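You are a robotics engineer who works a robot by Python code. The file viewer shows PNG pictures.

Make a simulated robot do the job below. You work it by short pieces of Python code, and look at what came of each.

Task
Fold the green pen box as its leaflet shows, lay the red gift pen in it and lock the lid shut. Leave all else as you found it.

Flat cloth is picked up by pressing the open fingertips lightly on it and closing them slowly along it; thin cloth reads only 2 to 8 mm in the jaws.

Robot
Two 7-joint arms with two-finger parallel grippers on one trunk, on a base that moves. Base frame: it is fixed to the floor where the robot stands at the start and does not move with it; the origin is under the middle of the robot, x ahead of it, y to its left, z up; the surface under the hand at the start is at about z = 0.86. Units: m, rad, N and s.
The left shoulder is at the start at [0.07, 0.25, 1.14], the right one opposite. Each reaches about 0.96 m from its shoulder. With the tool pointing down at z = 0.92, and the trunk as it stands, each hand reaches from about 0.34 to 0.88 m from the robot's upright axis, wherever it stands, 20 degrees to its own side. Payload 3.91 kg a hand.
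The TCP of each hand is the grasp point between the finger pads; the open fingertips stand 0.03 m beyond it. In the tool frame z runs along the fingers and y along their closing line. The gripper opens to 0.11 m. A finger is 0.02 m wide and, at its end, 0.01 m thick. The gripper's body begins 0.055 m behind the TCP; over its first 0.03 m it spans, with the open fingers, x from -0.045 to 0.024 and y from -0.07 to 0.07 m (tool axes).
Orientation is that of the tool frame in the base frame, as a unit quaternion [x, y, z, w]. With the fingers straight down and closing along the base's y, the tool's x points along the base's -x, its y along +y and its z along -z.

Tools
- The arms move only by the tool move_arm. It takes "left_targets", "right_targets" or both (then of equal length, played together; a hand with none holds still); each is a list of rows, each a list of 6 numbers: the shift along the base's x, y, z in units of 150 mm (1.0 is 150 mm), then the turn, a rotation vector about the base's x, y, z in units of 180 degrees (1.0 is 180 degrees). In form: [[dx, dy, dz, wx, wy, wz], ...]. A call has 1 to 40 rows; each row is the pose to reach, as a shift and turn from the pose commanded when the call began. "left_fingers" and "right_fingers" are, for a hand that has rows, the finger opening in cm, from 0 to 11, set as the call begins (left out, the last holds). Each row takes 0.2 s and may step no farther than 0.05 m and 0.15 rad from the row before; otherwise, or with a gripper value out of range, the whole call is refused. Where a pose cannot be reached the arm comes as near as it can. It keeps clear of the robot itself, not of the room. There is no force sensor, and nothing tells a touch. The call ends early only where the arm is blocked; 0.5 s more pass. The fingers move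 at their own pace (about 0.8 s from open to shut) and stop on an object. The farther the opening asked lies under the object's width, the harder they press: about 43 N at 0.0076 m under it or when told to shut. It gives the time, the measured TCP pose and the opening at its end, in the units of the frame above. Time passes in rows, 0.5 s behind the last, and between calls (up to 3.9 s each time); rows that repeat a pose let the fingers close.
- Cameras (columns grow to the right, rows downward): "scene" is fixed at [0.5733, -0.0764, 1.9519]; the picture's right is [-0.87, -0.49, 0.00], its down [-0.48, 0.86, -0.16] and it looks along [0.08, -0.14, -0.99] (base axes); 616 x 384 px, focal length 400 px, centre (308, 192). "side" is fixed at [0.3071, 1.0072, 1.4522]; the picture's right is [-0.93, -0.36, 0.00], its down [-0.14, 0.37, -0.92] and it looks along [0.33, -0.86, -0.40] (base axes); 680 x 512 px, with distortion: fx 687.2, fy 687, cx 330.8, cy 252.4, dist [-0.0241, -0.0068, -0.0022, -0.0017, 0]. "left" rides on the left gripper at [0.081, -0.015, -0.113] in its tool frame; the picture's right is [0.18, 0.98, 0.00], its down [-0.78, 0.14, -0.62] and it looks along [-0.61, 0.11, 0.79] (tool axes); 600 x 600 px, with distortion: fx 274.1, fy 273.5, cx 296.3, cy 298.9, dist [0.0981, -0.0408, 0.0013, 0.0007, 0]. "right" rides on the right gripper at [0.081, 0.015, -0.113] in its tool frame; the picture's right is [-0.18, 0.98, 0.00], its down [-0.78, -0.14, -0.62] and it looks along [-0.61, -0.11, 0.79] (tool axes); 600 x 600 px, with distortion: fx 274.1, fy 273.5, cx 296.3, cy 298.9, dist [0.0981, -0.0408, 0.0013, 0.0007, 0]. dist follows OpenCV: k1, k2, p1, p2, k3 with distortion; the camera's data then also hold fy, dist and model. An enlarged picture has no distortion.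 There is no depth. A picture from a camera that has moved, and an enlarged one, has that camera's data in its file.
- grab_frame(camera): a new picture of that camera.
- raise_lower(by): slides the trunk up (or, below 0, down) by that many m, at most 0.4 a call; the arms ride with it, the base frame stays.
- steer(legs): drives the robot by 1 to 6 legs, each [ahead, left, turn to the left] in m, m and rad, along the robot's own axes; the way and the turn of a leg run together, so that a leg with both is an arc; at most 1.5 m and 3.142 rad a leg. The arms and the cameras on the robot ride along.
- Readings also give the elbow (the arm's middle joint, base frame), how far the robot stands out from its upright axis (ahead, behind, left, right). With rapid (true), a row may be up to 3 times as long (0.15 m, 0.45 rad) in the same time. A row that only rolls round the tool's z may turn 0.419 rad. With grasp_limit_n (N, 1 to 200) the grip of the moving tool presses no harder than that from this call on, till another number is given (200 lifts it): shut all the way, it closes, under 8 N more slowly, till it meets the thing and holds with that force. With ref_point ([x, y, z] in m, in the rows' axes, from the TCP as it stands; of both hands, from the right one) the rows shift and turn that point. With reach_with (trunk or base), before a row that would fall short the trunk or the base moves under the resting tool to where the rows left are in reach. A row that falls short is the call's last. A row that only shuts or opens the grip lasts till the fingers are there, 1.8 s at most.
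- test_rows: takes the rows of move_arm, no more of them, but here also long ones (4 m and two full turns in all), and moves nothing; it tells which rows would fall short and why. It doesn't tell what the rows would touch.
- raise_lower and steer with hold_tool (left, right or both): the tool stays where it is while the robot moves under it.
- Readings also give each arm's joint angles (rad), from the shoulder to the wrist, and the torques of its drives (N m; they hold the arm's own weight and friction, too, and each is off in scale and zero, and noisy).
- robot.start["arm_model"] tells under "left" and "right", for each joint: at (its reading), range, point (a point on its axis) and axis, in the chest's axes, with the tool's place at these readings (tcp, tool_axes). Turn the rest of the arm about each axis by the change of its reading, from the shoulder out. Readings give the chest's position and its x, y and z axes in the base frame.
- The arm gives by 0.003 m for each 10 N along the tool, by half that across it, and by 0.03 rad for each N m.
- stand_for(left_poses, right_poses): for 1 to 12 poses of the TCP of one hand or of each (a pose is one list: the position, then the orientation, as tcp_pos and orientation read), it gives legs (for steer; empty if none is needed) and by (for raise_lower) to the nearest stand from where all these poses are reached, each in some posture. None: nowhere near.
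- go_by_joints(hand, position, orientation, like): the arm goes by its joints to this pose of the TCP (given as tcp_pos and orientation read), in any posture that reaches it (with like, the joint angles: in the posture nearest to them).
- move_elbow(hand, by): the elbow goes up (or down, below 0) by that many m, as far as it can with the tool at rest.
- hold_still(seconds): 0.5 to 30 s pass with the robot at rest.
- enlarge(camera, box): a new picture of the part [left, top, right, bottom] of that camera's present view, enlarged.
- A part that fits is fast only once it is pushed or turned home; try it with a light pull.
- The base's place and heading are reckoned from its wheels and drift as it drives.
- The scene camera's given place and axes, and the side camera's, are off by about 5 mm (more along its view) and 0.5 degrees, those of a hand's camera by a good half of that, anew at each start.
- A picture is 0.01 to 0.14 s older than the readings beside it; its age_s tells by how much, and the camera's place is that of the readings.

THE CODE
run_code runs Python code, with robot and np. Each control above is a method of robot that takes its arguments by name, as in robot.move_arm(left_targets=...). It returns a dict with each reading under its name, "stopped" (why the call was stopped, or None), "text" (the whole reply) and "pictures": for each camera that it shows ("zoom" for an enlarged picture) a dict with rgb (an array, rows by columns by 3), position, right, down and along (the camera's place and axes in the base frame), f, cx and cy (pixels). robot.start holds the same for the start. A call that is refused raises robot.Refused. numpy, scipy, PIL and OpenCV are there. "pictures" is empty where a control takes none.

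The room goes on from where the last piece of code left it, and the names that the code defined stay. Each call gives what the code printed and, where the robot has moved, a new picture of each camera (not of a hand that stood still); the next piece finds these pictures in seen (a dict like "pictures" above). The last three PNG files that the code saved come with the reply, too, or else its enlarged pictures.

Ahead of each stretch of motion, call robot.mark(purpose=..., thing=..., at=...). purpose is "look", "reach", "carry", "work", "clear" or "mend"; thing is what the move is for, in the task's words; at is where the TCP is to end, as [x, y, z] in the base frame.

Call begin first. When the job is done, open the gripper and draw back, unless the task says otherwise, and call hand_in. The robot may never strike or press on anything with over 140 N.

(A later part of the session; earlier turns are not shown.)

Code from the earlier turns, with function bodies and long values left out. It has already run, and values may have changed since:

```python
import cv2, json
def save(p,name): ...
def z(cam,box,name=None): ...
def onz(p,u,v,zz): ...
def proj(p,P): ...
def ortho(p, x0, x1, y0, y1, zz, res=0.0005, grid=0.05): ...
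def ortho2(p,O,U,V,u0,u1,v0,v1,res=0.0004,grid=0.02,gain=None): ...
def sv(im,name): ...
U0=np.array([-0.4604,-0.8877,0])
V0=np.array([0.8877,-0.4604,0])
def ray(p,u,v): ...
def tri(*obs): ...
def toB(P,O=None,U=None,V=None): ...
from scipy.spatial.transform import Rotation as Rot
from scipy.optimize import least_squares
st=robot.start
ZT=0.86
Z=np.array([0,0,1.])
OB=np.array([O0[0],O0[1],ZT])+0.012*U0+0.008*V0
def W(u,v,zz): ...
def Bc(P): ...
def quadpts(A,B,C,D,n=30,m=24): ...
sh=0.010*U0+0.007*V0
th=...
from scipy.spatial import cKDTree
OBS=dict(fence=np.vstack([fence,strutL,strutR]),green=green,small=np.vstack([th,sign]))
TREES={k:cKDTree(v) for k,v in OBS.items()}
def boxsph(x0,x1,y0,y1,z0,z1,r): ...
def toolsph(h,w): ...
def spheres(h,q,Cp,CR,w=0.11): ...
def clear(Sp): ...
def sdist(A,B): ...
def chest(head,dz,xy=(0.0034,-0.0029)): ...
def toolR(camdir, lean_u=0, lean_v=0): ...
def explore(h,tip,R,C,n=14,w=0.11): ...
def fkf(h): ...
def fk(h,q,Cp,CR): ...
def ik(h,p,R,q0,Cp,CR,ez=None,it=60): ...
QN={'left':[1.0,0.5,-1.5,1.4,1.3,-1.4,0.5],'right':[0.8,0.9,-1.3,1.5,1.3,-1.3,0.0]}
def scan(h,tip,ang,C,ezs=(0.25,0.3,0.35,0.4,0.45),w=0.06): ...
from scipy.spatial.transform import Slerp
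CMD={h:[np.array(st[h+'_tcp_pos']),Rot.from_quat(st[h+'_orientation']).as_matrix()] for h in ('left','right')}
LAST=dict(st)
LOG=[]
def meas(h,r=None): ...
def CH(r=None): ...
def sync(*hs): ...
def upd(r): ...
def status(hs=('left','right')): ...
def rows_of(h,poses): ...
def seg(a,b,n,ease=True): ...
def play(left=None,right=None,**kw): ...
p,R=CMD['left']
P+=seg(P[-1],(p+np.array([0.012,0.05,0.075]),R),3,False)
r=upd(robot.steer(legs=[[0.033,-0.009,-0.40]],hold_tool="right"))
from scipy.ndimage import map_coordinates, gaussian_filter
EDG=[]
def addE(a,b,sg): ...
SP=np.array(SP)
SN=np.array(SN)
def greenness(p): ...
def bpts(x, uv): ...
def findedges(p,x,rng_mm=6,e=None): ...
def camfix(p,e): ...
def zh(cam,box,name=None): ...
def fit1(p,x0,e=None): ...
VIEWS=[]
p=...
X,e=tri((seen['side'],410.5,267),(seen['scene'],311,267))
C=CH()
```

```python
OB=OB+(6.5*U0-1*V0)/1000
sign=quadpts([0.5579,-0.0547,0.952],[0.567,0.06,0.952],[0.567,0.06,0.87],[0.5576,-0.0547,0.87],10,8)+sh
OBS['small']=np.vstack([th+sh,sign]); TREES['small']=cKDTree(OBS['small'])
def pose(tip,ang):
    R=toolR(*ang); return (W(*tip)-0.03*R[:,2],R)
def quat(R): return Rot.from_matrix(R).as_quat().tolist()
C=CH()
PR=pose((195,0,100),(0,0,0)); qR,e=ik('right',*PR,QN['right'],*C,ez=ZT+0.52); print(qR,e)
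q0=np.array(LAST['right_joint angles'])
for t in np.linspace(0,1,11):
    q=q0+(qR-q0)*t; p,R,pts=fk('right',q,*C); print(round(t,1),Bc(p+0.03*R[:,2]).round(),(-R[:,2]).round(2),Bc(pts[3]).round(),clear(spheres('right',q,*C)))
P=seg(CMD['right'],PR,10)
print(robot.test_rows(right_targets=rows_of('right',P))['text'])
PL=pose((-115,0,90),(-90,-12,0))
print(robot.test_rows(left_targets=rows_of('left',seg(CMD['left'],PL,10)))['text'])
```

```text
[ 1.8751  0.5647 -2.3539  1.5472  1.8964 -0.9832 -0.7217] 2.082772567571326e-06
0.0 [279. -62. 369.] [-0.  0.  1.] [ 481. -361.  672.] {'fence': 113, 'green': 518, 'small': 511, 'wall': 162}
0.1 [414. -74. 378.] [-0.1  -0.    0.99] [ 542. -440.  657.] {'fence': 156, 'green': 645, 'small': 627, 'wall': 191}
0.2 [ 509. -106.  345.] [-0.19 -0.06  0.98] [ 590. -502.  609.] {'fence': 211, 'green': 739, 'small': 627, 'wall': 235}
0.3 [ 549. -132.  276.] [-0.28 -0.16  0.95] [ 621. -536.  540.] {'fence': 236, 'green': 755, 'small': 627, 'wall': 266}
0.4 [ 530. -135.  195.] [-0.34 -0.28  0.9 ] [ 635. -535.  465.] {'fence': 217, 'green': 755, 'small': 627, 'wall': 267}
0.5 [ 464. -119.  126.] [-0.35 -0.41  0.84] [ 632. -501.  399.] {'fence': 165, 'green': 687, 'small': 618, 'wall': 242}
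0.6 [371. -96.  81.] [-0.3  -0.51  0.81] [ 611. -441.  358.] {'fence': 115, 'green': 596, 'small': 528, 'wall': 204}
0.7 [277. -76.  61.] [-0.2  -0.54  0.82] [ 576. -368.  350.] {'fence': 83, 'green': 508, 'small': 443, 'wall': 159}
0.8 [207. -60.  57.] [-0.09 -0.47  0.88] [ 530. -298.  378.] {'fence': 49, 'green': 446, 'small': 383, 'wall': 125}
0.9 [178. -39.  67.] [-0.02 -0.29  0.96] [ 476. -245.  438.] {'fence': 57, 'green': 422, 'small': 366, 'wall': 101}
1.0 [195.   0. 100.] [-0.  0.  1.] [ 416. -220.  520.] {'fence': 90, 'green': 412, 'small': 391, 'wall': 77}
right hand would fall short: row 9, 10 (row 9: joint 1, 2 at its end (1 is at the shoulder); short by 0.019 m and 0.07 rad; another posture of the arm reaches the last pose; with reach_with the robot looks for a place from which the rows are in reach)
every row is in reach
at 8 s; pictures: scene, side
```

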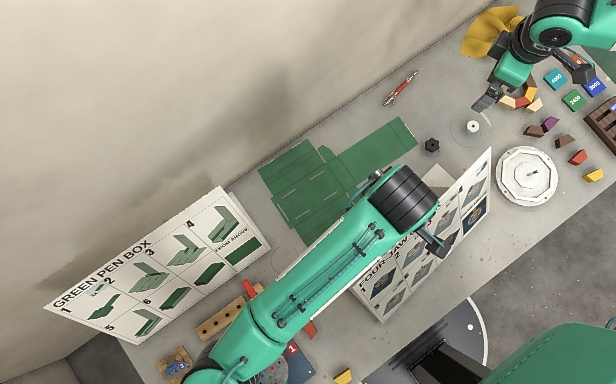

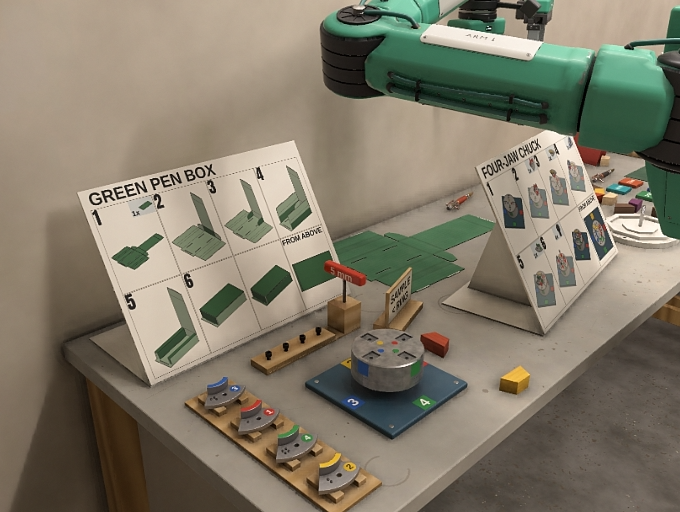

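```python
def jpath(h,q0,q1,C,n=21):
    T=np.array([fk(h,q0+(q1-q0)*t,*C)[0] for t in np.linspace(0,1,n)])
    a,b=T[0],T[-1]; d=b-a; s=np.clip((T-a)@d/(d@d),0,1)
    dev=np.linalg.norm(T-(a+s[:,None]*d),axis=1).max(); sink=min(a[2],b[2])-T[:,2].min()
    return dev,sink,np.linalg.norm(np.diff(T,axis=0),axis=1).sum()
res=[]
for u in (300,350,400,450):
  for v in (-40,-100,-160):
    for zz in (120,170,220,280):
      for ez in (0.30,0.36,0.42):
        P=pose((u,v,zz),(-25,0,0)); q,e=ik('right',*P,[0.9,1.0,-1.1,1.7,1.4,-1.5,-0.2],*C,ez=ZT+ez)
        if e>1e-3 or q[1]>1.35: continue
        dev,sink,L=jpath('right',q0,q,C)
        if dev<0.185 and sink<0.04:
            res.append((round(L+np.linalg.norm(P[0]-PR[0]),3),u,v,zz,ez,round(dev,3),round(sink,3),q.round(2),clear(spheres('right',q,*C))['fence']))
res.sort(key=lambda t:t[0]); [print(r_) for r_ in res[:10]];
```

```text
(np.float64(0.731), 400, -160, 220, 0.3, np.float64(0.147), np.float64(0.0), array([ 0.54,  1.17, -0.29,  2.04,  1.37, -1.97, -0.47]), 100)
(np.float64(0.737), 350, -160, 220, 0.3, np.float64(0.178), np.float64(0.002), array([ 0.69,  1.12, -0.47,  2.09,  1.39, -1.97, -0.33]), 56)
(np.float64(0.741), 400, -160, 170, 0.3, np.float64(0.162), np.float64(0.0), array([ 0.45,  1.19, -0.35,  2.03,  1.32, -1.83, -0.49]), 91)
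(np.float64(0.743), 450, -160, 220, 0.3, np.float64(0.125), np.float64(0.0), array([ 0.39,  1.2 , -0.11,  1.97,  1.35, -1.97, -0.61]), 148)
(np.float64(0.748), 400, -160, 220, 0.36, np.float64(0.157), np.float64(0.0), array([ 0.76,  1.31, -0.62,  2.04,  1.48, -1.79, -0.44]), 100)
(np.float64(0.75), 400, -160, 280, 0.3, np.float64(0.13), np.float64(0.002), array([ 0.84,  1.26, -0.5 ,  2.02,  1.53, -1.98, -0.42]), 119)
(np.float64(0.753), 400, -160, 280, 0.36, np.float64(0.131), np.float64(0.002), array([ 0.87,  1.27, -0.54,  2.02,  1.54, -1.96, -0.42]), 119)
(np.float64(0.753), 450, -160, 170, 0.3, np.float64(0.137), np.float64(0.0), array([ 0.28,  1.22, -0.15,  1.97,  1.31, -1.83, -0.63]), 141)
(np.float64(0.754), 450, -160, 280, 0.3, np.float64(0.108), np.float64(0.0), array([ 0.66,  1.31, -0.32,  1.95,  1.5 , -1.98, -0.57]), 165)
(np.float64(0.755), 450, -160, 280, 0.36, np.float64(0.108), np.float64(0.0), array([ 0.68,  1.32, -0.35,  1.95,  1.51, -1.96, -0.57]), 166)
at 8 s; pictures: none, as the robot has not moved
```

```python
P=pose((405,-125,240),(-25,0,0)); q,e=ik('right',*P,[0.9,1.0,-1.1,1.7,1.4,-1.5,-0.2],*C,ez=ZT+0.38); print(q,e,jpath('right',q0,q,C))
robot.mark(purpose="reach",thing="lid of the green pen box",at=P[0].tolist())
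r=upd(robot.go_by_joints(hand="right",position=P[0].tolist(),orientation=quat(P[1]),like=q.tolist())); CMD['right']=list(P); status()
```

```text
[ 1.0669  1.2875 -0.8951  1.9245  1.5075 -1.7926 -0.4818] 3.2007023118007256e-07 (np.float64(0.17361194448896972), np.float64(0.002136821014073975), np.float64(0.5159922288737726))
left tip [ -49.7 -147.3  348. ] err [ 0.1 -0.   0. ] rot [0. 0. 0.] w 0.11 elbow [-396. -227.  468.] 
   q [1.648, 0.335, -1.299, 1.785, 1.709, -1.847, 1.478] tq [23.77, 1.66, 9.4, -0.48, 0.0, 0.11, 0.13] {'fence': 89, 'green': 280, 'small': 274, 'wall': 240}
right tip [ 405.4 -124.2  240.4] err [0.5 0.8 0.4] rot [ 0.15 -0.07  0.08] w 0.1101 elbow [ 611. -426.  376.] 
   q [1.012, 1.283, -0.831, 1.939, 1.499, -1.806, -0.475] tq [18.14, 7.64, 13.49, -2.27, -0.09, -0.09, 0.39] {'fence': 112, 'green': 653, 'small': 594, 'wall': 212}
arms apart 326 clock 13.4
at 13 s; pictures: scene, right, side
```

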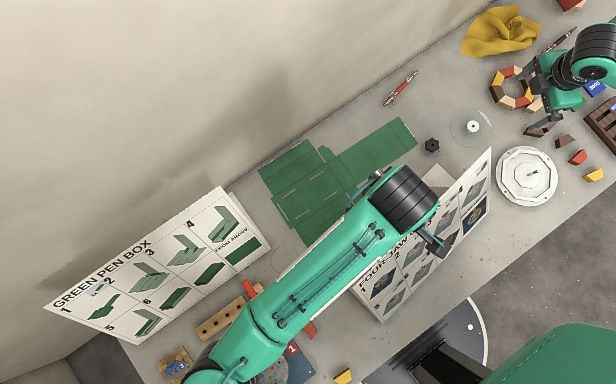

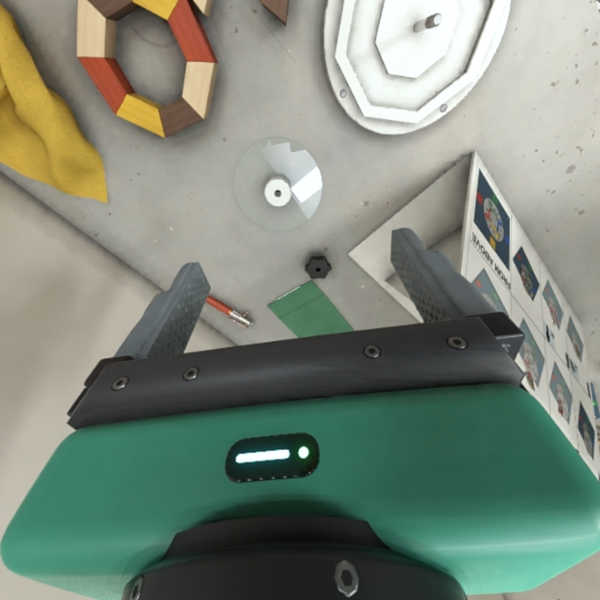

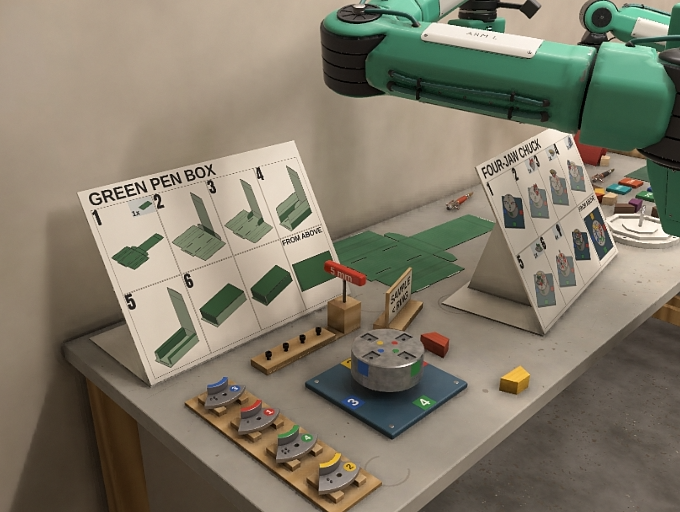

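```python
from scipy.interpolate import PchipInterpolator, CubicSpline
from scipy.spatial.transform import RotationSpline
def path(start,wps,step=0.035,rstep=0.11,n=None,ease=True):
    K=[tuple(start)]+list(wps)
    T=np.array([p+0.03*R[:,2] for p,R in K]); RR=Rot.from_matrix([R for p,R in K])
    d=[max(np.linalg.norm(K[i+1][0]-K[i][0])/step,np.linalg.norm(T[i+1]-T[i])/step,(RR[i+1]*RR[i].inv()).magnitude()/rstep,1e-3) for i in range(len(K)-1)]
    s=np.r_[0,np.cumsum(d)]; fT=PchipInterpolator(s,T); fR=Slerp(s,RR)
    n=n or max(2,int(np.ceil(s[-1]*(1.15 if ease else 1))))
    t=np.arange(1,n+1)/n
    if ease: t=0.6*t+0.4*(t*t*(3-2*t))
    out=[]
    for x in np.clip(t*s[-1],0,s[-1]):
        R=fR(x).as_matrix(); out.append((fT(x)-0.03*R[:,2],R))
    return out
def sim(left=None,right=None,wl=None,wr=None,verbose=True):
    C=CH(); q={h:np.array(LAST[h+'_joint angles']) for h in ('left','right')}; w={'left':wl if wl is not None else LAST['left_gripper_width'],'right':wr if wr is not None else LAST['right_gripper_width']}
    n=max(len(left or []),len(right or [])); worst={}; 
    for i in range(n):
        Sp={}
        for h,P in (('left',left),('right',right)):
            if P:
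                q[h],e=ik(h,*P[min(i,len(P)-1)],q[h],*C)
                if e>0.002: print(h,i,'ik err',round(e,4),q[h].round(2))
            Sp[h]=spheres(h,q[h],*C,w[h])
            if P:
                for k,v in clear(Sp[h]).items():
                    if v<worst.get((h[0],k),(1e9,0))[0]: worst[(h[0],k)]=(v,i)
        v=sdist(Sp['left'],Sp['right'])
        if v<worst.get('arms',(1e9,0))[0]: worst['arms']=(v,i)
    if verbose: print(n,'rows',worst,{h:(q[h].round(2),Bc(fk(h,q[h],*C)[2][3]).round()) for h in q})
    return worst
PR=path(CMD['right'],[pose((330,-20,205),(-12,0,0)),pose((225,0,130),(0,0,0))],n=12)
PL=path(CMD['left'],[pose((-85,-40,280),(-90,-3,0)),pose((-112,0,110),(-90,-10,0))],n=12)
w=sim(PL,PR,wl=0.05)
if min(v[0] for v in w.values())>15:
    robot.mark(purpose="reach",thing="green pen box: floor with the left hand, lid with the right",at=PR[-1][0].tolist())
    play(PL,PR,left_fingers=5); status()
```

```text
12 rows {('l', 'fence'): (101, 0), ('l', 'green'): (62, 11), ('l', 'small'): (155, 11), ('l', 'wall'): (85, 10), ('r', 'fence'): (51, 11), ('r', 'green'): (442, 11), ('r', 'small'): (426, 11), ('r', 'wall'): (76, 9), 'arms': (236, 11)} {'left': (array([ 1.3 ,  0.41, -1.42,  1.38,  1.43, -1.43,  0.87]), array([-424., -250.,  334.])), 'right': (array([ 1.07,  0.72, -1.04,  1.57,  1.2 , -1.74, -0.78]), array([ 471., -271.,  293.]))}
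left tip [-114.2    0.4  110. ] err [-2.1  0.5  0.1] rot [ 0.22  0.1  -0.01] w 0.0504 elbow [-430. -248.  352.] 
   q [1.36, 0.424, -1.504, 1.401, 1.491, -1.382, 0.894] tq [26.75, -0.45, 9.93, 2.29, 0.28, 0.2, 0.14] {'fence': 117, 'green': 61, 'small': 159, 'wall': 89}
right tip [225.   -0.1 129.4] err [ 0.   0.  -0.6] rot [ 0.04  0.16 -0.07] w 0.1101 elbow [ 474. -273.  297.] 
   q [1.087, 0.733, -1.052, 1.59, 1.213, -1.745, -0.768] tq [29.05, 4.13, 13.56, 0.62, -0.06, 0.0, 0.39] {'fence': 51, 'green': 441, 'small': 425, 'wall': 81}
arms apart 238 clock 16.4
at 16 s; pictures: scene, right, left, side
```

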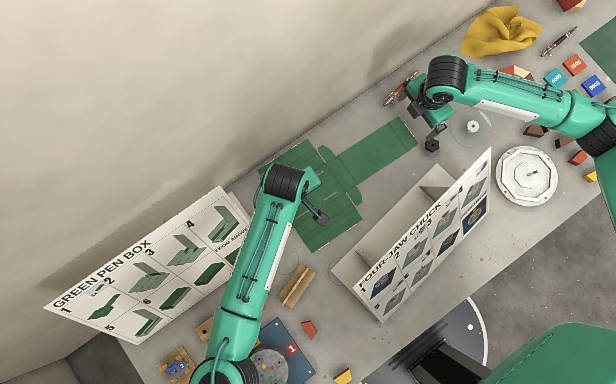

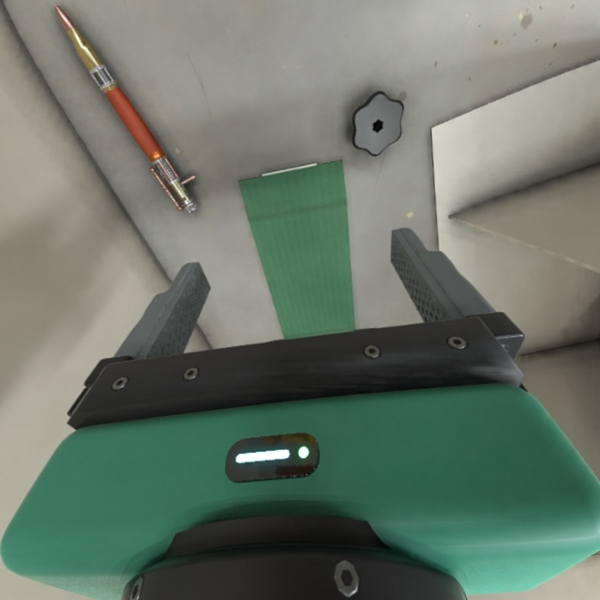

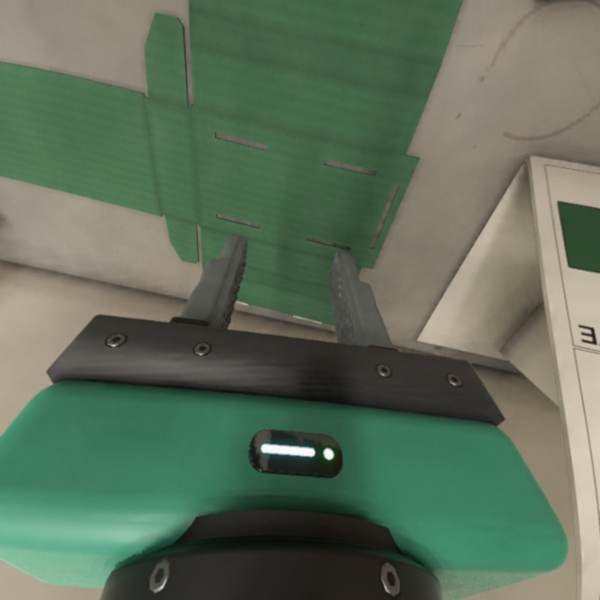

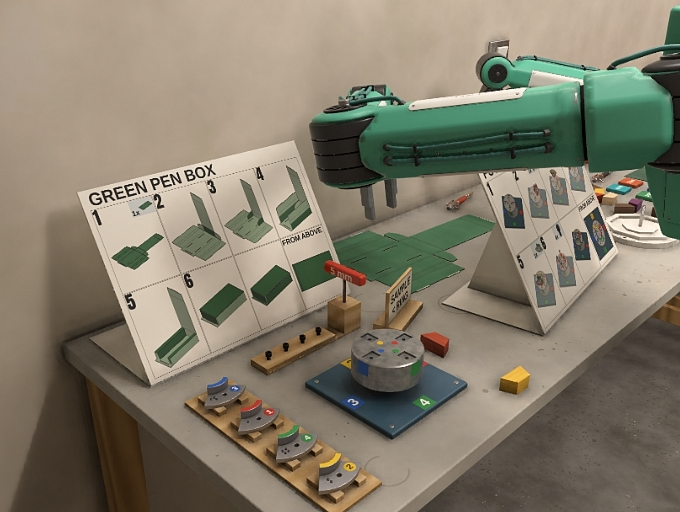

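```python
VIEWS=VIEWS[:2]
for cam,box in (('left',[0,0,470,340]),('left',[130,60,430,330]),('right',[190,140,410,345])):
    p=zh(cam,box); x,idx,uv,sd=fit1(p,[0,0,0,2.5,0.996]); print(cam,x,len(idx),sd); VIEWS.append(dict(p=p,idx=idx,uv=uv))
def eres(v,x,e):
    pc=camfix(v['p'],e); idx=v['idx']; uv=v['uv']
    a=proj(pc,bpts(x,SP[idx])); b=proj(pc,bpts(x,SP[idx]+SN[idx])); t=proj(pc,bpts(x,SP[idx]+SN[idx][:,::-1]*[1,-1]))-a
    n=t[:,::-1]*[1,-1]; n/=np.linalg.norm(n,axis=1)[:,None]
    return ((uv-a)*n).sum(1)/((b-a)*n).sum(1)
def calib():
    nv=len(VIEWS)
    def f(y):
        x=y[:5]; E={'left':y[5:11],'right':y[11:17]}; r=[]
        for i,v in enumerate(VIEWS):
            d=y[17+6*i:23+6*i]
            r.append(eres(v,x,E[v['p']['cam']]+d)/0.3/np.sqrt(len(v['idx'])/25)); r.append(d/np.array([.4,.4,.4,.1,.1,.1]))
        for h in E: r.append(E[h]/np.array([2.5,2.5,2.5,.3,.3,.3])); r.append(FT(h,E[h]))
        return np.concatenate(r)
    s=least_squares(f,np.r_[0,0,0,2.5,0.996,np.zeros(12+6*nv)],x_scale='jac'); cov=np.linalg.inv(s.jac.T@s.jac)
    print('blank',s.x[:5],np.sqrt(np.diag(cov))[:5]); print('L',s.x[5:11],'\nR',s.x[11:17],'cost',s.cost)
    return s.x
FT=lambda h,e: np.zeros(0)
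y=calib()
# fingertip pictures
FP={}
FP['r1']=zh('right',[150,240,250,340]);FP['r2']=zh('right',[360,205,460,305]);FP['l']=zh('left',[195,190,385,380])
def tipc(h,w): return [np.array([x,s*w/2,0.03]) for s in (-1,1) for x in (0.01,-0.01)]
ims=[]
for k,h in (('r1','right'),('r2','right'),('l','left')):
    p=FP[k]; im=np.array(p['rgb']).copy()
    for c_ in tipc(h,LAST[h+'_gripper_width']):
        q=proj(p,p['tcp']+p['Rt']@c_); print(k,c_,q); cv2.circle(im,tuple(int(round(t)) for t in q),3,(255,0,0),-1)
    ims.append(im)
for im,n in zip(ims,'abc'): sv(im,n+'.png')
```

```text
left [-0.3144 -1.7846  0.0086  2.5     0.996 ] 165 0.2771642138239094
left [-0.378  -1.9096  0.0101  2.5     0.996 ] 75 0.2851404535765416
right [-4.6538  1.854   0.0021  2.5     0.996 ] 108 0.07501681639619898
blank [-2.647  -0.7677  0.0035  1.0759  0.9982] [1.0936 1.0237 0.0031 1.8659 0.0023]
L [ 2.1246  2.7951  0.0756 -0.0283 -0.448   0.0921] 
R [ 2.7696  2.594   0.1618  0.0418 -0.0097 -0.1235] cost 14.101680195881935
r1 [ 0.01   -0.0551  0.03  ] [288.6085 101.6776]
r1 [-0.01   -0.0551  0.03  ] [362.5452 266.343 ]
r1 [0.01   0.0551 0.03  ] [1436.2151  -86.4024]
r1 [-0.01    0.0551  0.03  ] [1429.6154  104.6067]
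r2 [ 0.01   -0.0551  0.03  ] [-957.9111  309.3886]
r2 [-0.01   -0.0551  0.03  ] [-883.3604  475.4216]
r2 [0.01   0.0551 0.03  ] [199.2269 119.7465]
r2 [-0.01    0.0551  0.03  ] [192.5724 312.342 ]
l [ 0.01   -0.0252  0.03  ] [191.0212 159.1816]
l [-0.01   -0.0252  0.03  ] [181.6239 253.1211]
l [0.01   0.0252 0.03  ] [464.1718 204.4091]
l [-0.01    0.0252  0.03  ] [435.9402 292.1957]
at 16 s; pictures: a.png, b.png, c.png
```

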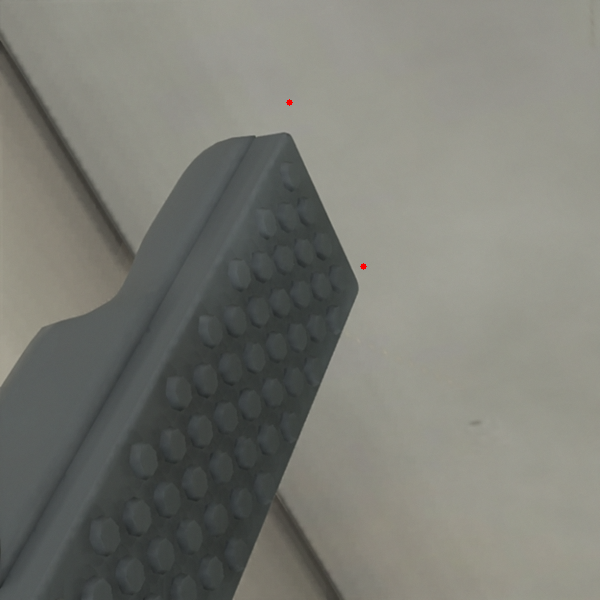

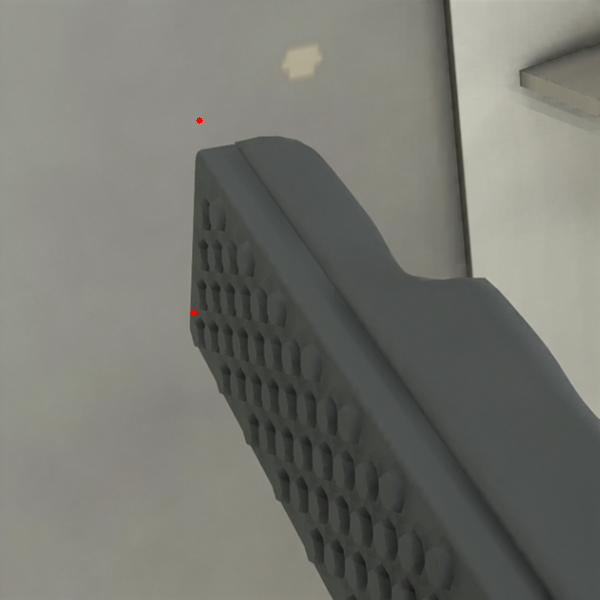

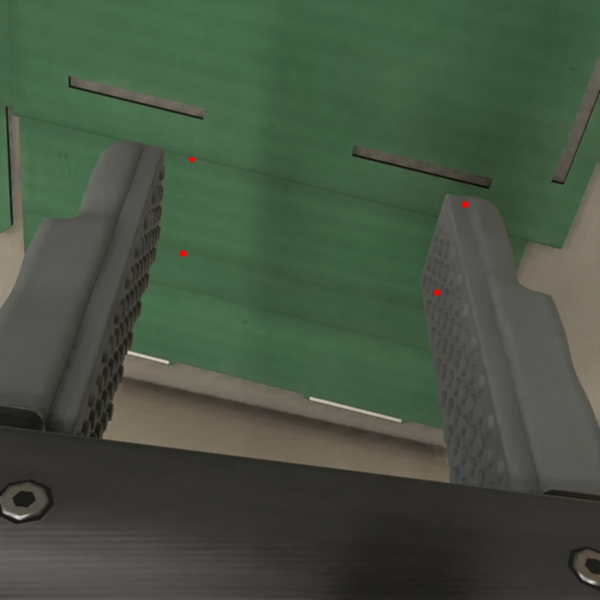

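```python
FO={'right':[('r1',(1,-1),(287,131),0.1101),('r1',(-1,-1),(360,289),0.1101),('r2',(1,1),(196,151),0.1101),('r2',(-1,1),(190,333),0.1101)],
    'left':[('l',(1,-1),(164,149),0.0504),('l',(1,1),(445,194),0.0504),('l',(-1,1),(419,280),0.0504)]}
def FT(h,e):
    r=[]
    for k,(sx,sy),uv,w in FO[h]:
        p=FP[k]; X=p['tcp']+p['Rt']@np.array([sx*0.0095,sy*(w/2+0.0004),0.0297])
        r.append((proj(camfix(p,e),X)-np.array(uv))/p['f']*170/0.5)
    return np.concatenate(r)
y=calib(); print(FT('left',y[5:11])*0.5,FT('right',y[11:17])*0.5)
```

```text
blank [-3.5738  1.7171  0.0007 -0.1218  1.0018] [0.3762 0.5031 0.0018 0.7734 0.0013]
L [-0.2219  4.5292 -0.1412 -0.03   -0.4439  0.2318] 
R [2.3999 0.9735 0.2287 0.0217 0.0016 0.0462] cost 19.737426490348387
[ 0.2215  0.1697 -0.037   0.2433  0.0779 -0.0924] [-0.021   0.118  -0.3177 -0.3384 -0.14    0.1706 -0.1201 -0.0585]
at 16 s; pictures: none, as the robot has not moved
```

```python
ECAM={'left':y[5:11].copy(),'right':y[11:17].copy()}
OB=OB+(y[0]*U0+y[1]*V0)/1000
robot.mark(purpose="reach",thing="lid of the green pen box",at=pose((195,0,0),(0,0,0))[0].tolist())
r=upd(robot.move_elbow(hand="right",by=0.21)); status(['right'])
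PR=path(CMD['right'],[pose((200,0,60),(0,0,0)),pose((195,0,12),(0,0,0))],n=6)
PL=path(CMD['left'],[pose((-105,0,9),(-90,-14,0))],n=6)
w=sim(PL,PR,wl=0.05)
if min(v[0] for v in w.values())>10:
    play(PL,PR,left_fingers=0.0); status()
```

```text
right tip [228.3  -1.5 129.8] err [-0.3  0.3 -0.2] rot [ 0.04  0.16 -0.07] w 0.1101 elbow [ 467. -245.  506.] 
   q [1.845, 0.702, -2.196, 1.59, 1.789, -1.131, -0.726] tq [28.97, -0.43, 12.79, -5.59, -0.1, -0.12, 0.38] {'fence': 86, 'green': 441, 'small': 425, 'wall': 81}
arms apart 240 clock 18.4
6 rows {('l', 'fence'): (123, 0), ('l', 'green'): (52, 4), ('l', 'small'): (94, 5), ('l', 'wall'): (83, 5), ('r', 'fence'): (41, 5), ('r', 'green'): (401, 5), ('r', 'small'): (373, 5), ('r', 'wall'): (75, 3), 'arms': (207, 5)} {'left': (array([ 1.21,  0.38, -1.53,  1.26,  1.45, -1.21,  0.78]), array([-413., -258.,  297.])), 'right': (array([ 1.63,  0.57, -2.22,  1.45,  1.72, -0.96, -0.69]), array([ 418., -209.,  441.]))}
left tip [-105.     0.3   10. ] err [0.1 0.3 1. ] rot [ 0.17 -0.02  0.03] w 0.0 elbow [-417. -261.  299.] 
   q [1.215, 0.394, -1.529, 1.283, 1.449, -1.211, 0.794] tq [27.38, 1.01, 8.98, 3.55, 0.31, 0.34, 0.12] {'fence': 131, 'green': 49, 'small': 96, 'wall': 86}
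right tip [194.   -0.7  12.6] err [-1.  -0.6  0.6] rot [ 0.04  0.16 -0.07] w 0.1101 elbow [ 428. -213.  432.] 
   q [1.613, 0.593, -2.168, 1.468, 1.674, -1.004, -0.665] tq [30.49, 0.87, 12.0, -4.28, -0.17, 0.03, 0.38] {'fence': 40, 'green': 400, 'small': 371, 'wall': 78}
arms apart 208 clock 20.7
at 21 s; pictures: scene, right, left, side
```

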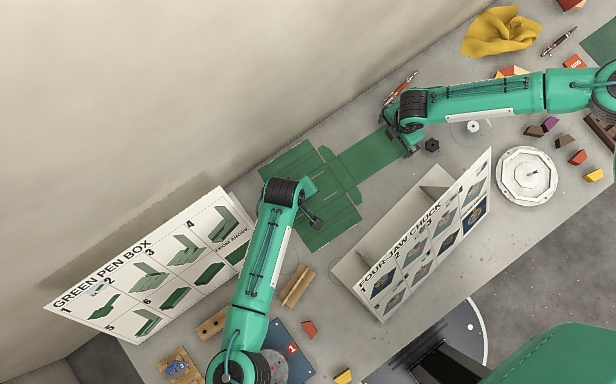

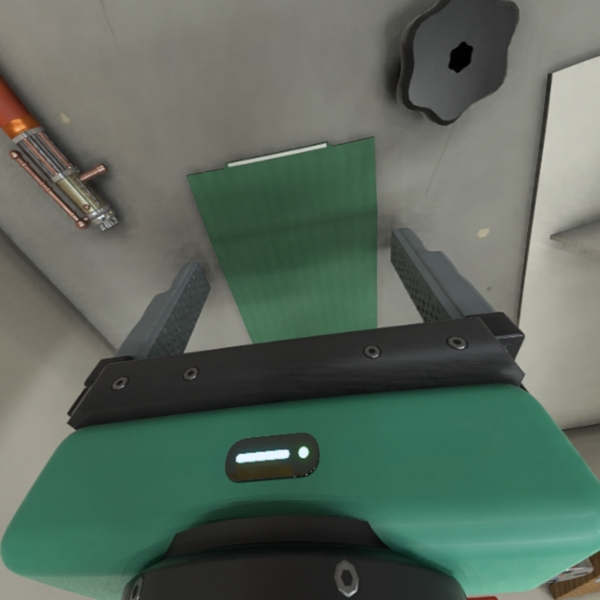

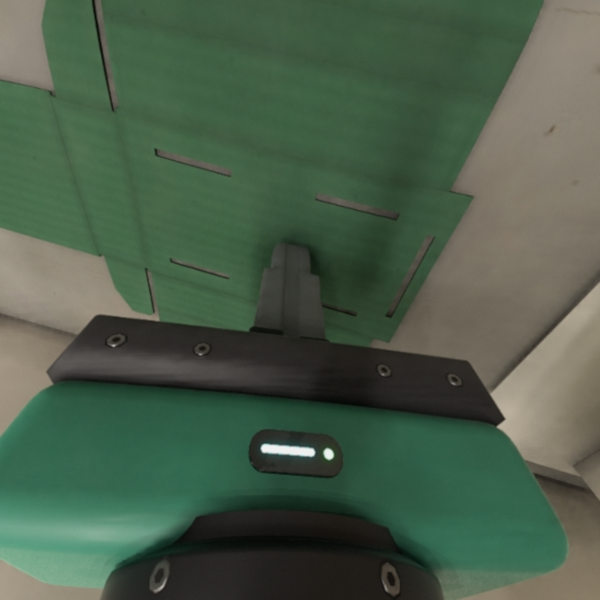

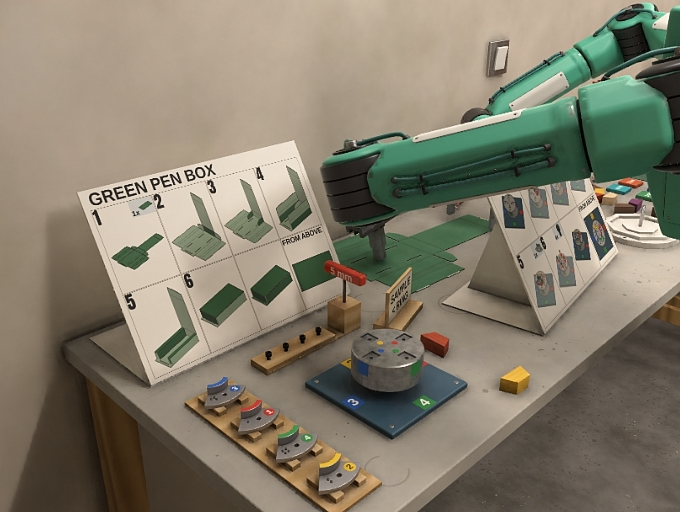

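```python
for cam,box in (('left',[20,0,560,345]),('right',[170,110,410,345])):
    p=zh(cam,box); x,idx,uv,sd=fit1(p,[0,0,0,0,1.0],ECAM[cam]); print(cam,x,len(idx),sd); VIEWS.append(dict(p=p,idx=idx,uv=uv))
y=calib()
```

```text
left [-0.5149  0.5832  0.0023  0.      1.    ] 84 0.12819897051464
right [ 1.2266 -0.0447 -0.0007  0.      1.    ] 70 0.07123714544770604
blank [ 0.1278  0.1441 -0.0002 -0.1677  1.0023] [0.3212 0.3879 0.0017 0.5887 0.001 ]
L [-0.0636  4.6062 -0.291  -0.0114 -0.4517  0.2953] 
R [ 2.2687  0.8362  0.2719 -0.0144  0.0243  0.0681] cost 23.937543237467434
at 21 s; pictures: 058_zoom.png, 059_zoom.png
```

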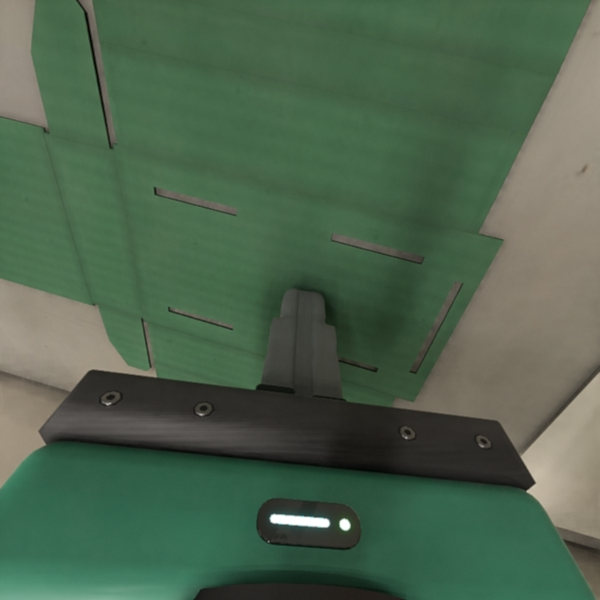

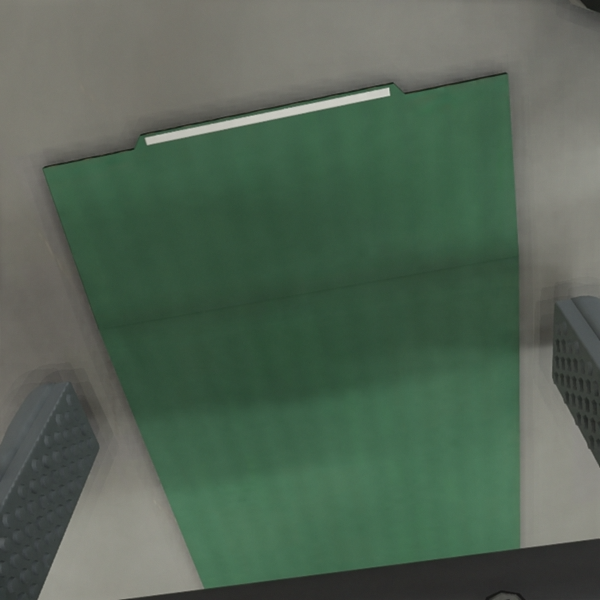

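```python
ECAM={'left':y[5:11].copy(),'right':y[11:17].copy()}
robot.mark(purpose="reach",thing="green pen box: floor and lid",at=pose((195,0,-3),(0,0,0))[0].tolist())
PR=path(CMD['right'],[pose((195.5,0.4,-3.3),(0,0,0))],n=3)
PL=path(CMD['left'],[pose((-105,0,-1.8),(-90,-14,0))],n=3)
play(PL,PR); status()
```

```text
left tip [-106.     0.2    3. ] err [-1.   0.1  4.8] rot [ 0.02 -0.1   0.02] w 0.0 elbow [-414. -260.  296.] 
   q [1.204, 0.391, -1.529, 1.269, 1.442, -1.203, 0.784] tq [20.86, -0.31, 5.9, 1.94, 0.01, 0.24, 0.14] {'fence': 131, 'green': 48, 'small': 91, 'wall': 86}
right tip [195.3   0.2  -0.3] err [-0.3 -0.1  3. ] rot [ 0.04  0.16 -0.07] w 0.11 elbow [ 427. -212.  424.] 
   q [1.583, 0.583, -2.164, 1.442, 1.665, -0.99, -0.672] tq [26.75, 0.26, 10.0, -3.99, 0.01, 0.05, 0.37] {'fence': 34, 'green': 400, 'small': 371, 'wall': 78}
arms apart 209 clock 21.7
at 22 s; pictures: scene, right, left, side
```

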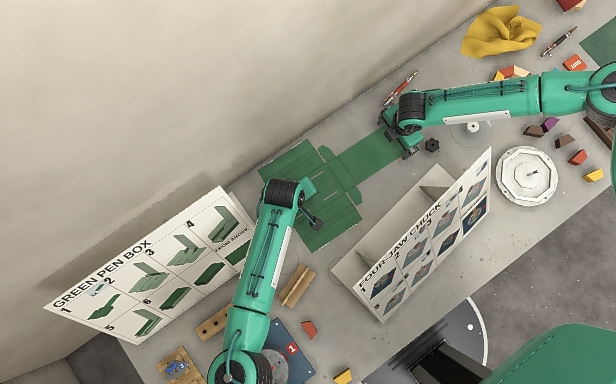

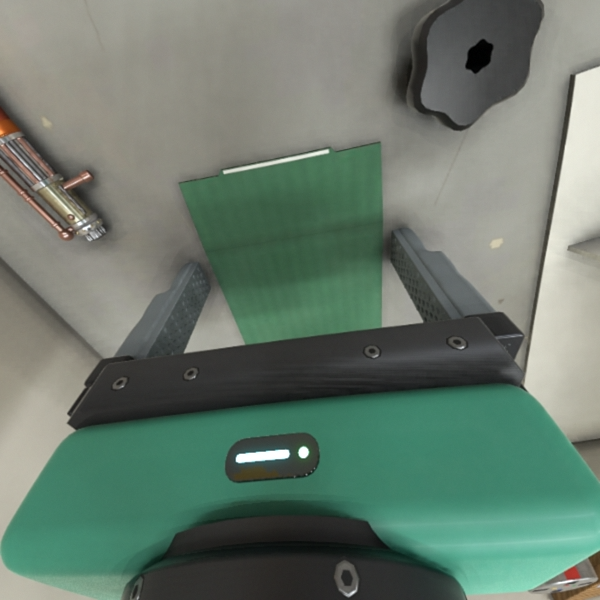

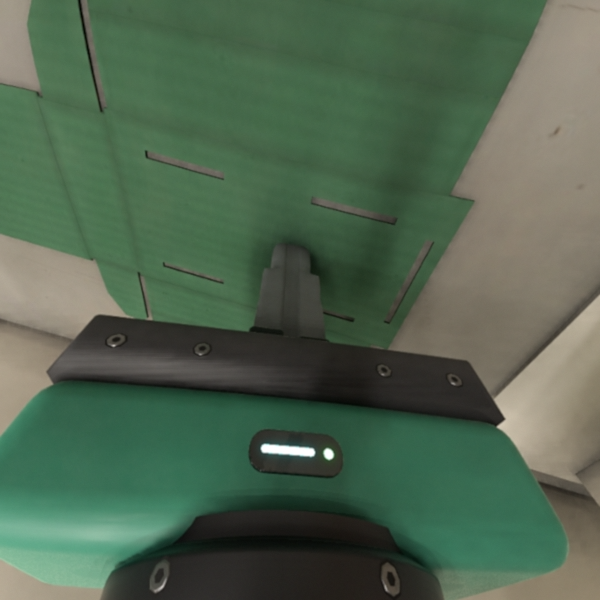

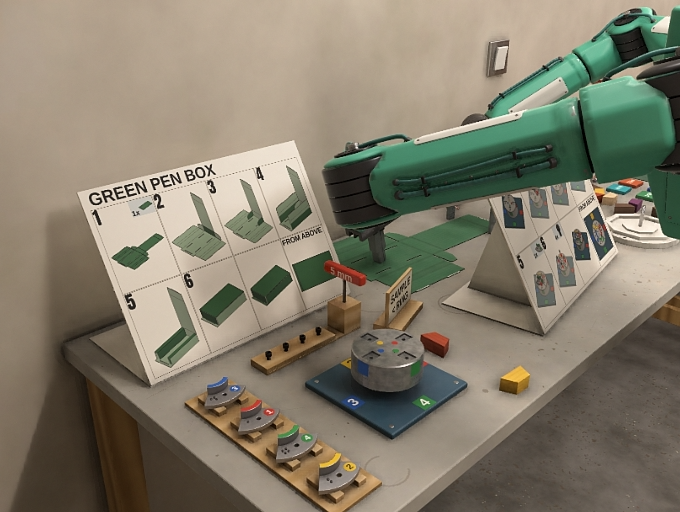

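```python
robot.mark(purpose="reach",thing="lid of the green pen box",at=pose((195,0,-1),(0,0,0))[0].tolist())
P=pose((195.5,0.4,-1.3),(0,0,0))
play(right=[P]*4,right_fingers=9.0,grasp_limit_n=14); status(['right'])
zh('right',[160,150,440,345],'a.png');
```

```text
right tip [195.2  -0.1  -0.3] err [-0.3 -0.4  1. ] rot [ 0.04  0.16 -0.07] w 0.0993 elbow [ 426. -211.  425.] 
   q [1.585, 0.585, -2.162, 1.445, 1.663, -0.99, -0.67] tq [28.89, 0.09, 11.37, -4.45, -0.01, 0.1, 0.45] {'fence': 34, 'green': 400, 'small': 371, 'wall': 78}
arms apart 208 clock 22.9
at 23 s; pictures: scene, right, side, a.png
```

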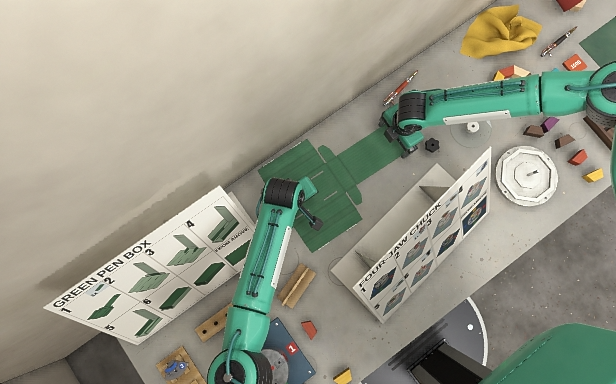

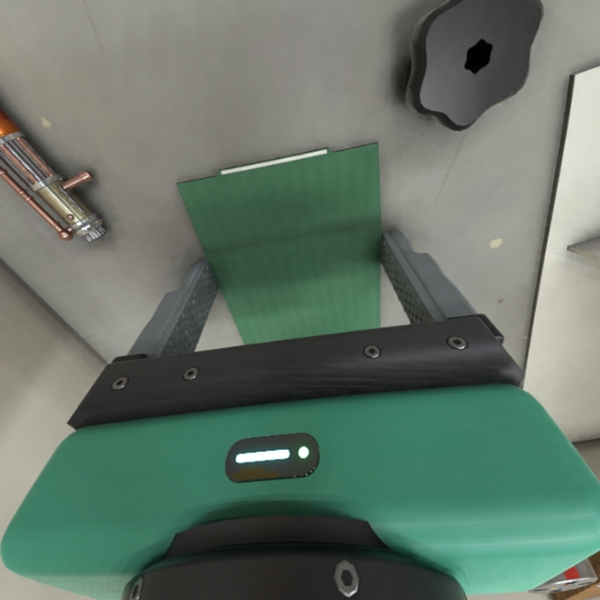

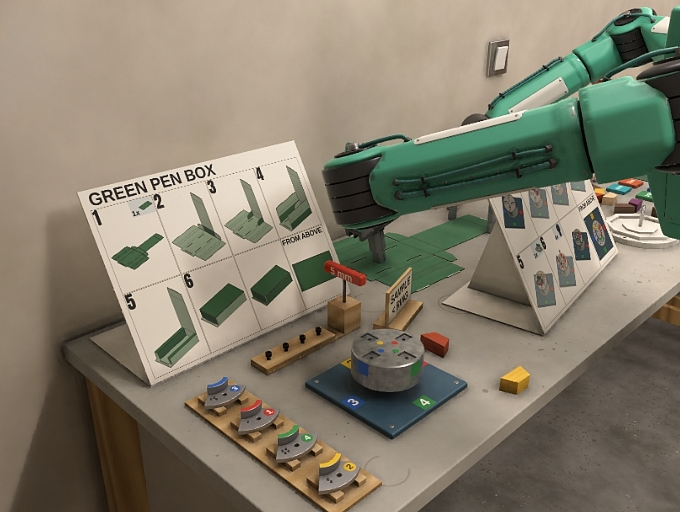

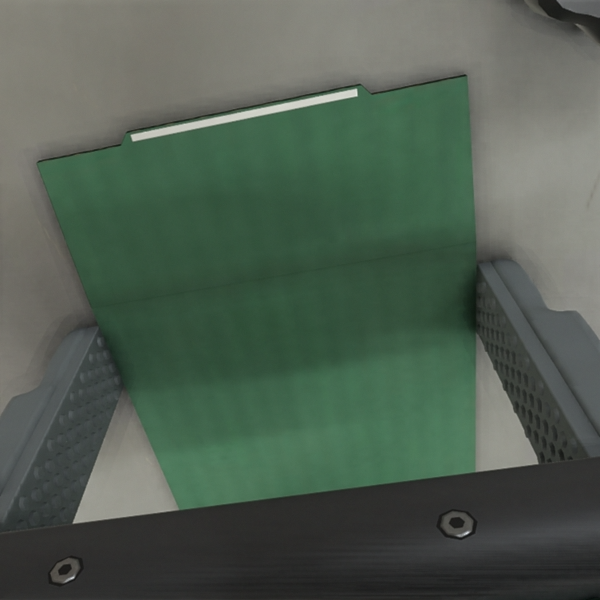

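```python
HZ=1.0; BX=[0.,0.]   # hinge height, box offset (u,v)
def lidpose(tb,tl,s,off,rel):
    # tb,tl: back wall / lid angle; s: tip's place along the lid; off: along the inner normal; lean=rel-tl
    b,l=np.radians(tb),np.radians(tl)
    u=BX[0]+37.5*np.cos(b)+s*np.cos(l)-off*np.sin(l); zz=HZ+37.5*np.sin(b)+s*np.sin(l)+off*np.cos(l)
    return pose((u,BX[1],zz),(0,rel-tl,0))
PR=path(CMD['right'],[lidpose(t*1.1,t,158,-1.5,0) for t in (3,8,15,22,30)],rstep=0.08)
w=sim(None,PR)
robot.mark(purpose="work",thing="back wall of the green pen box",at=lidpose(70,58,158,-1.5,0)[0].tolist())
play(right=PR); status()
zh('side',[330,130,520,290],'a.png');
```

```text
8 rows {('r', 'fence'): (35, 0), ('r', 'green'): (272, 7), ('r', 'small'): (308, 7), ('r', 'wall'): (73, 5), 'arms': (118, 7)} {'left': (array([ 1.2 ,  0.39, -1.53,  1.27,  1.44, -1.2 ,  0.78]), array([-415., -261.,  295.])), 'right': (array([ 1.76,  0.29, -2.28,  1.4 ,  1.64, -1.44, -0.46]), array([ 313., -179.,  491.]))}
left tip [-105.7    0.8    2.6] err [-0.7  0.7  4.4] rot [ 0.03 -0.09  0.16] w 0.0 elbow [-412. -261.  300.] 
   q [1.201, 0.389, -1.529, 1.267, 1.44, -1.197, 0.784] tq [21.99, 2.16, 6.15, 2.49, 0.0, 0.0, 0.29] {'fence': 131, 'green': 49, 'small': 90, 'wall': 85}
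right tip [169.4   0.5  99.8] err [0.4 0.4 0.7] rot [-0.06 -0.21  0.05] w 0.0992 elbow [ 332. -180.  470.] 
   q [1.698, 0.337, -2.159, 1.421, 1.545, -1.522, -0.44] tq [33.69, -0.25, 11.42, -5.55, -0.45, -0.49, 0.52] {'fence': 78, 'green': 272, 'small': 306, 'wall': 75}
arms apart 118 clock 25.0
at 25 s; pictures: scene, right, side, a.png
```

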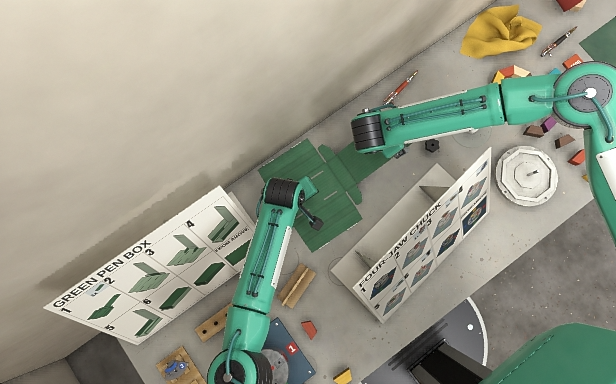

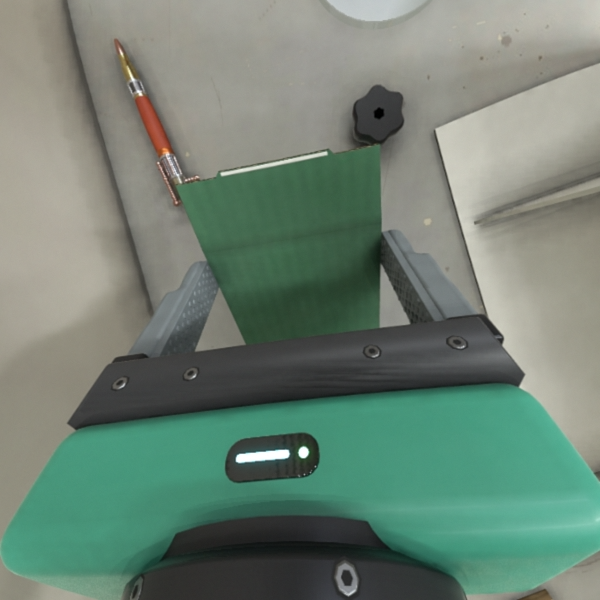

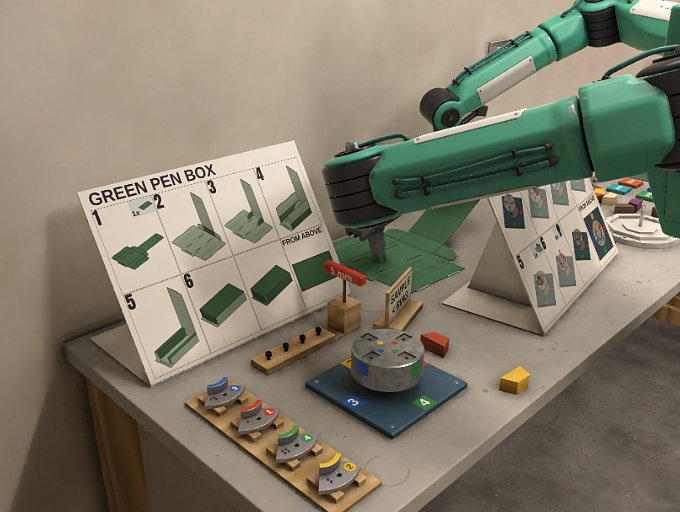

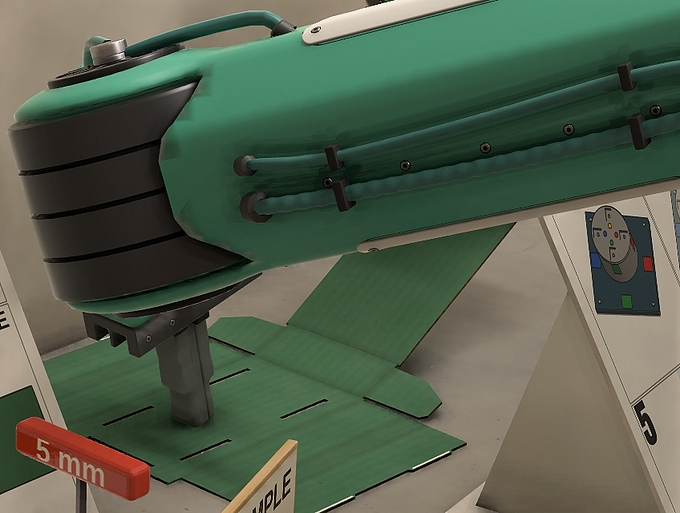

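```python
PR=path(CMD['right'],[lidpose(tb,tl,158,-1.5,0) for tb,tl in ((44,38),(57,46),(70,53))],rstep=0.08)
PL=path(CMD['left'],[pose((-105.5,0,0.2),(-90,-20,0))],n=len(PR))
w=sim(PL,PR)
if min(v[0] for v in w.values())>12:
    play(PL,PR); status()
    zh('side',[330,130,520,290],'a.png');
```

```text
6 rows {('l', 'fence'): (132, 0), ('l', 'green'): (31, 5), ('l', 'small'): (75, 5), ('l', 'wall'): (83, 0), ('r', 'fence'): (84, 0), ('r', 'green'): (152, 5), ('r', 'small'): (236, 5), ('r', 'wall'): (70, 4), 'arms': (31, 5)} {'left': (array([ 1.16,  0.41, -1.48,  1.25,  1.5 , -1.14,  0.7 ]), array([-424., -269.,  283.])), 'right': (array([ 1.71,  0.02, -2.24,  1.19,  1.59, -1.87, -0.45]), array([ 206., -171.,  477.]))}
left tip [-107.1    0.6    4. ] err [-1.8  0.6  3.7] rot [-0.38  0.08  0.04] w 0.0 elbow [-427. -275.  286.] 
   q [1.168, 0.431, -1.471, 1.285, 1.503, -1.15, 0.716] tq [22.03, 2.51, 5.71, 3.19, 0.19, -0.22, 0.25] {'fence': 143, 'green': 31, 'small': 76, 'wall': 85}
right tip [108.8   0.4 161.9] err [-0.4  0.4  0.3] rot [-0.18 -0.04 -0.05] w 0.0902 elbow [ 208. -172.  477.] 
   q [1.731, 0.021, -2.239, 1.204, 1.599, -1.871, -0.438] tq [33.74, 1.7, 9.14, -6.72, -0.69, -0.79, 0.43] {'fence': 101, 'green': 152, 'small': 234, 'wall': 72}
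arms apart 30 clock 26.7
at 27 s; pictures: scene, right, left, side, a.png
```

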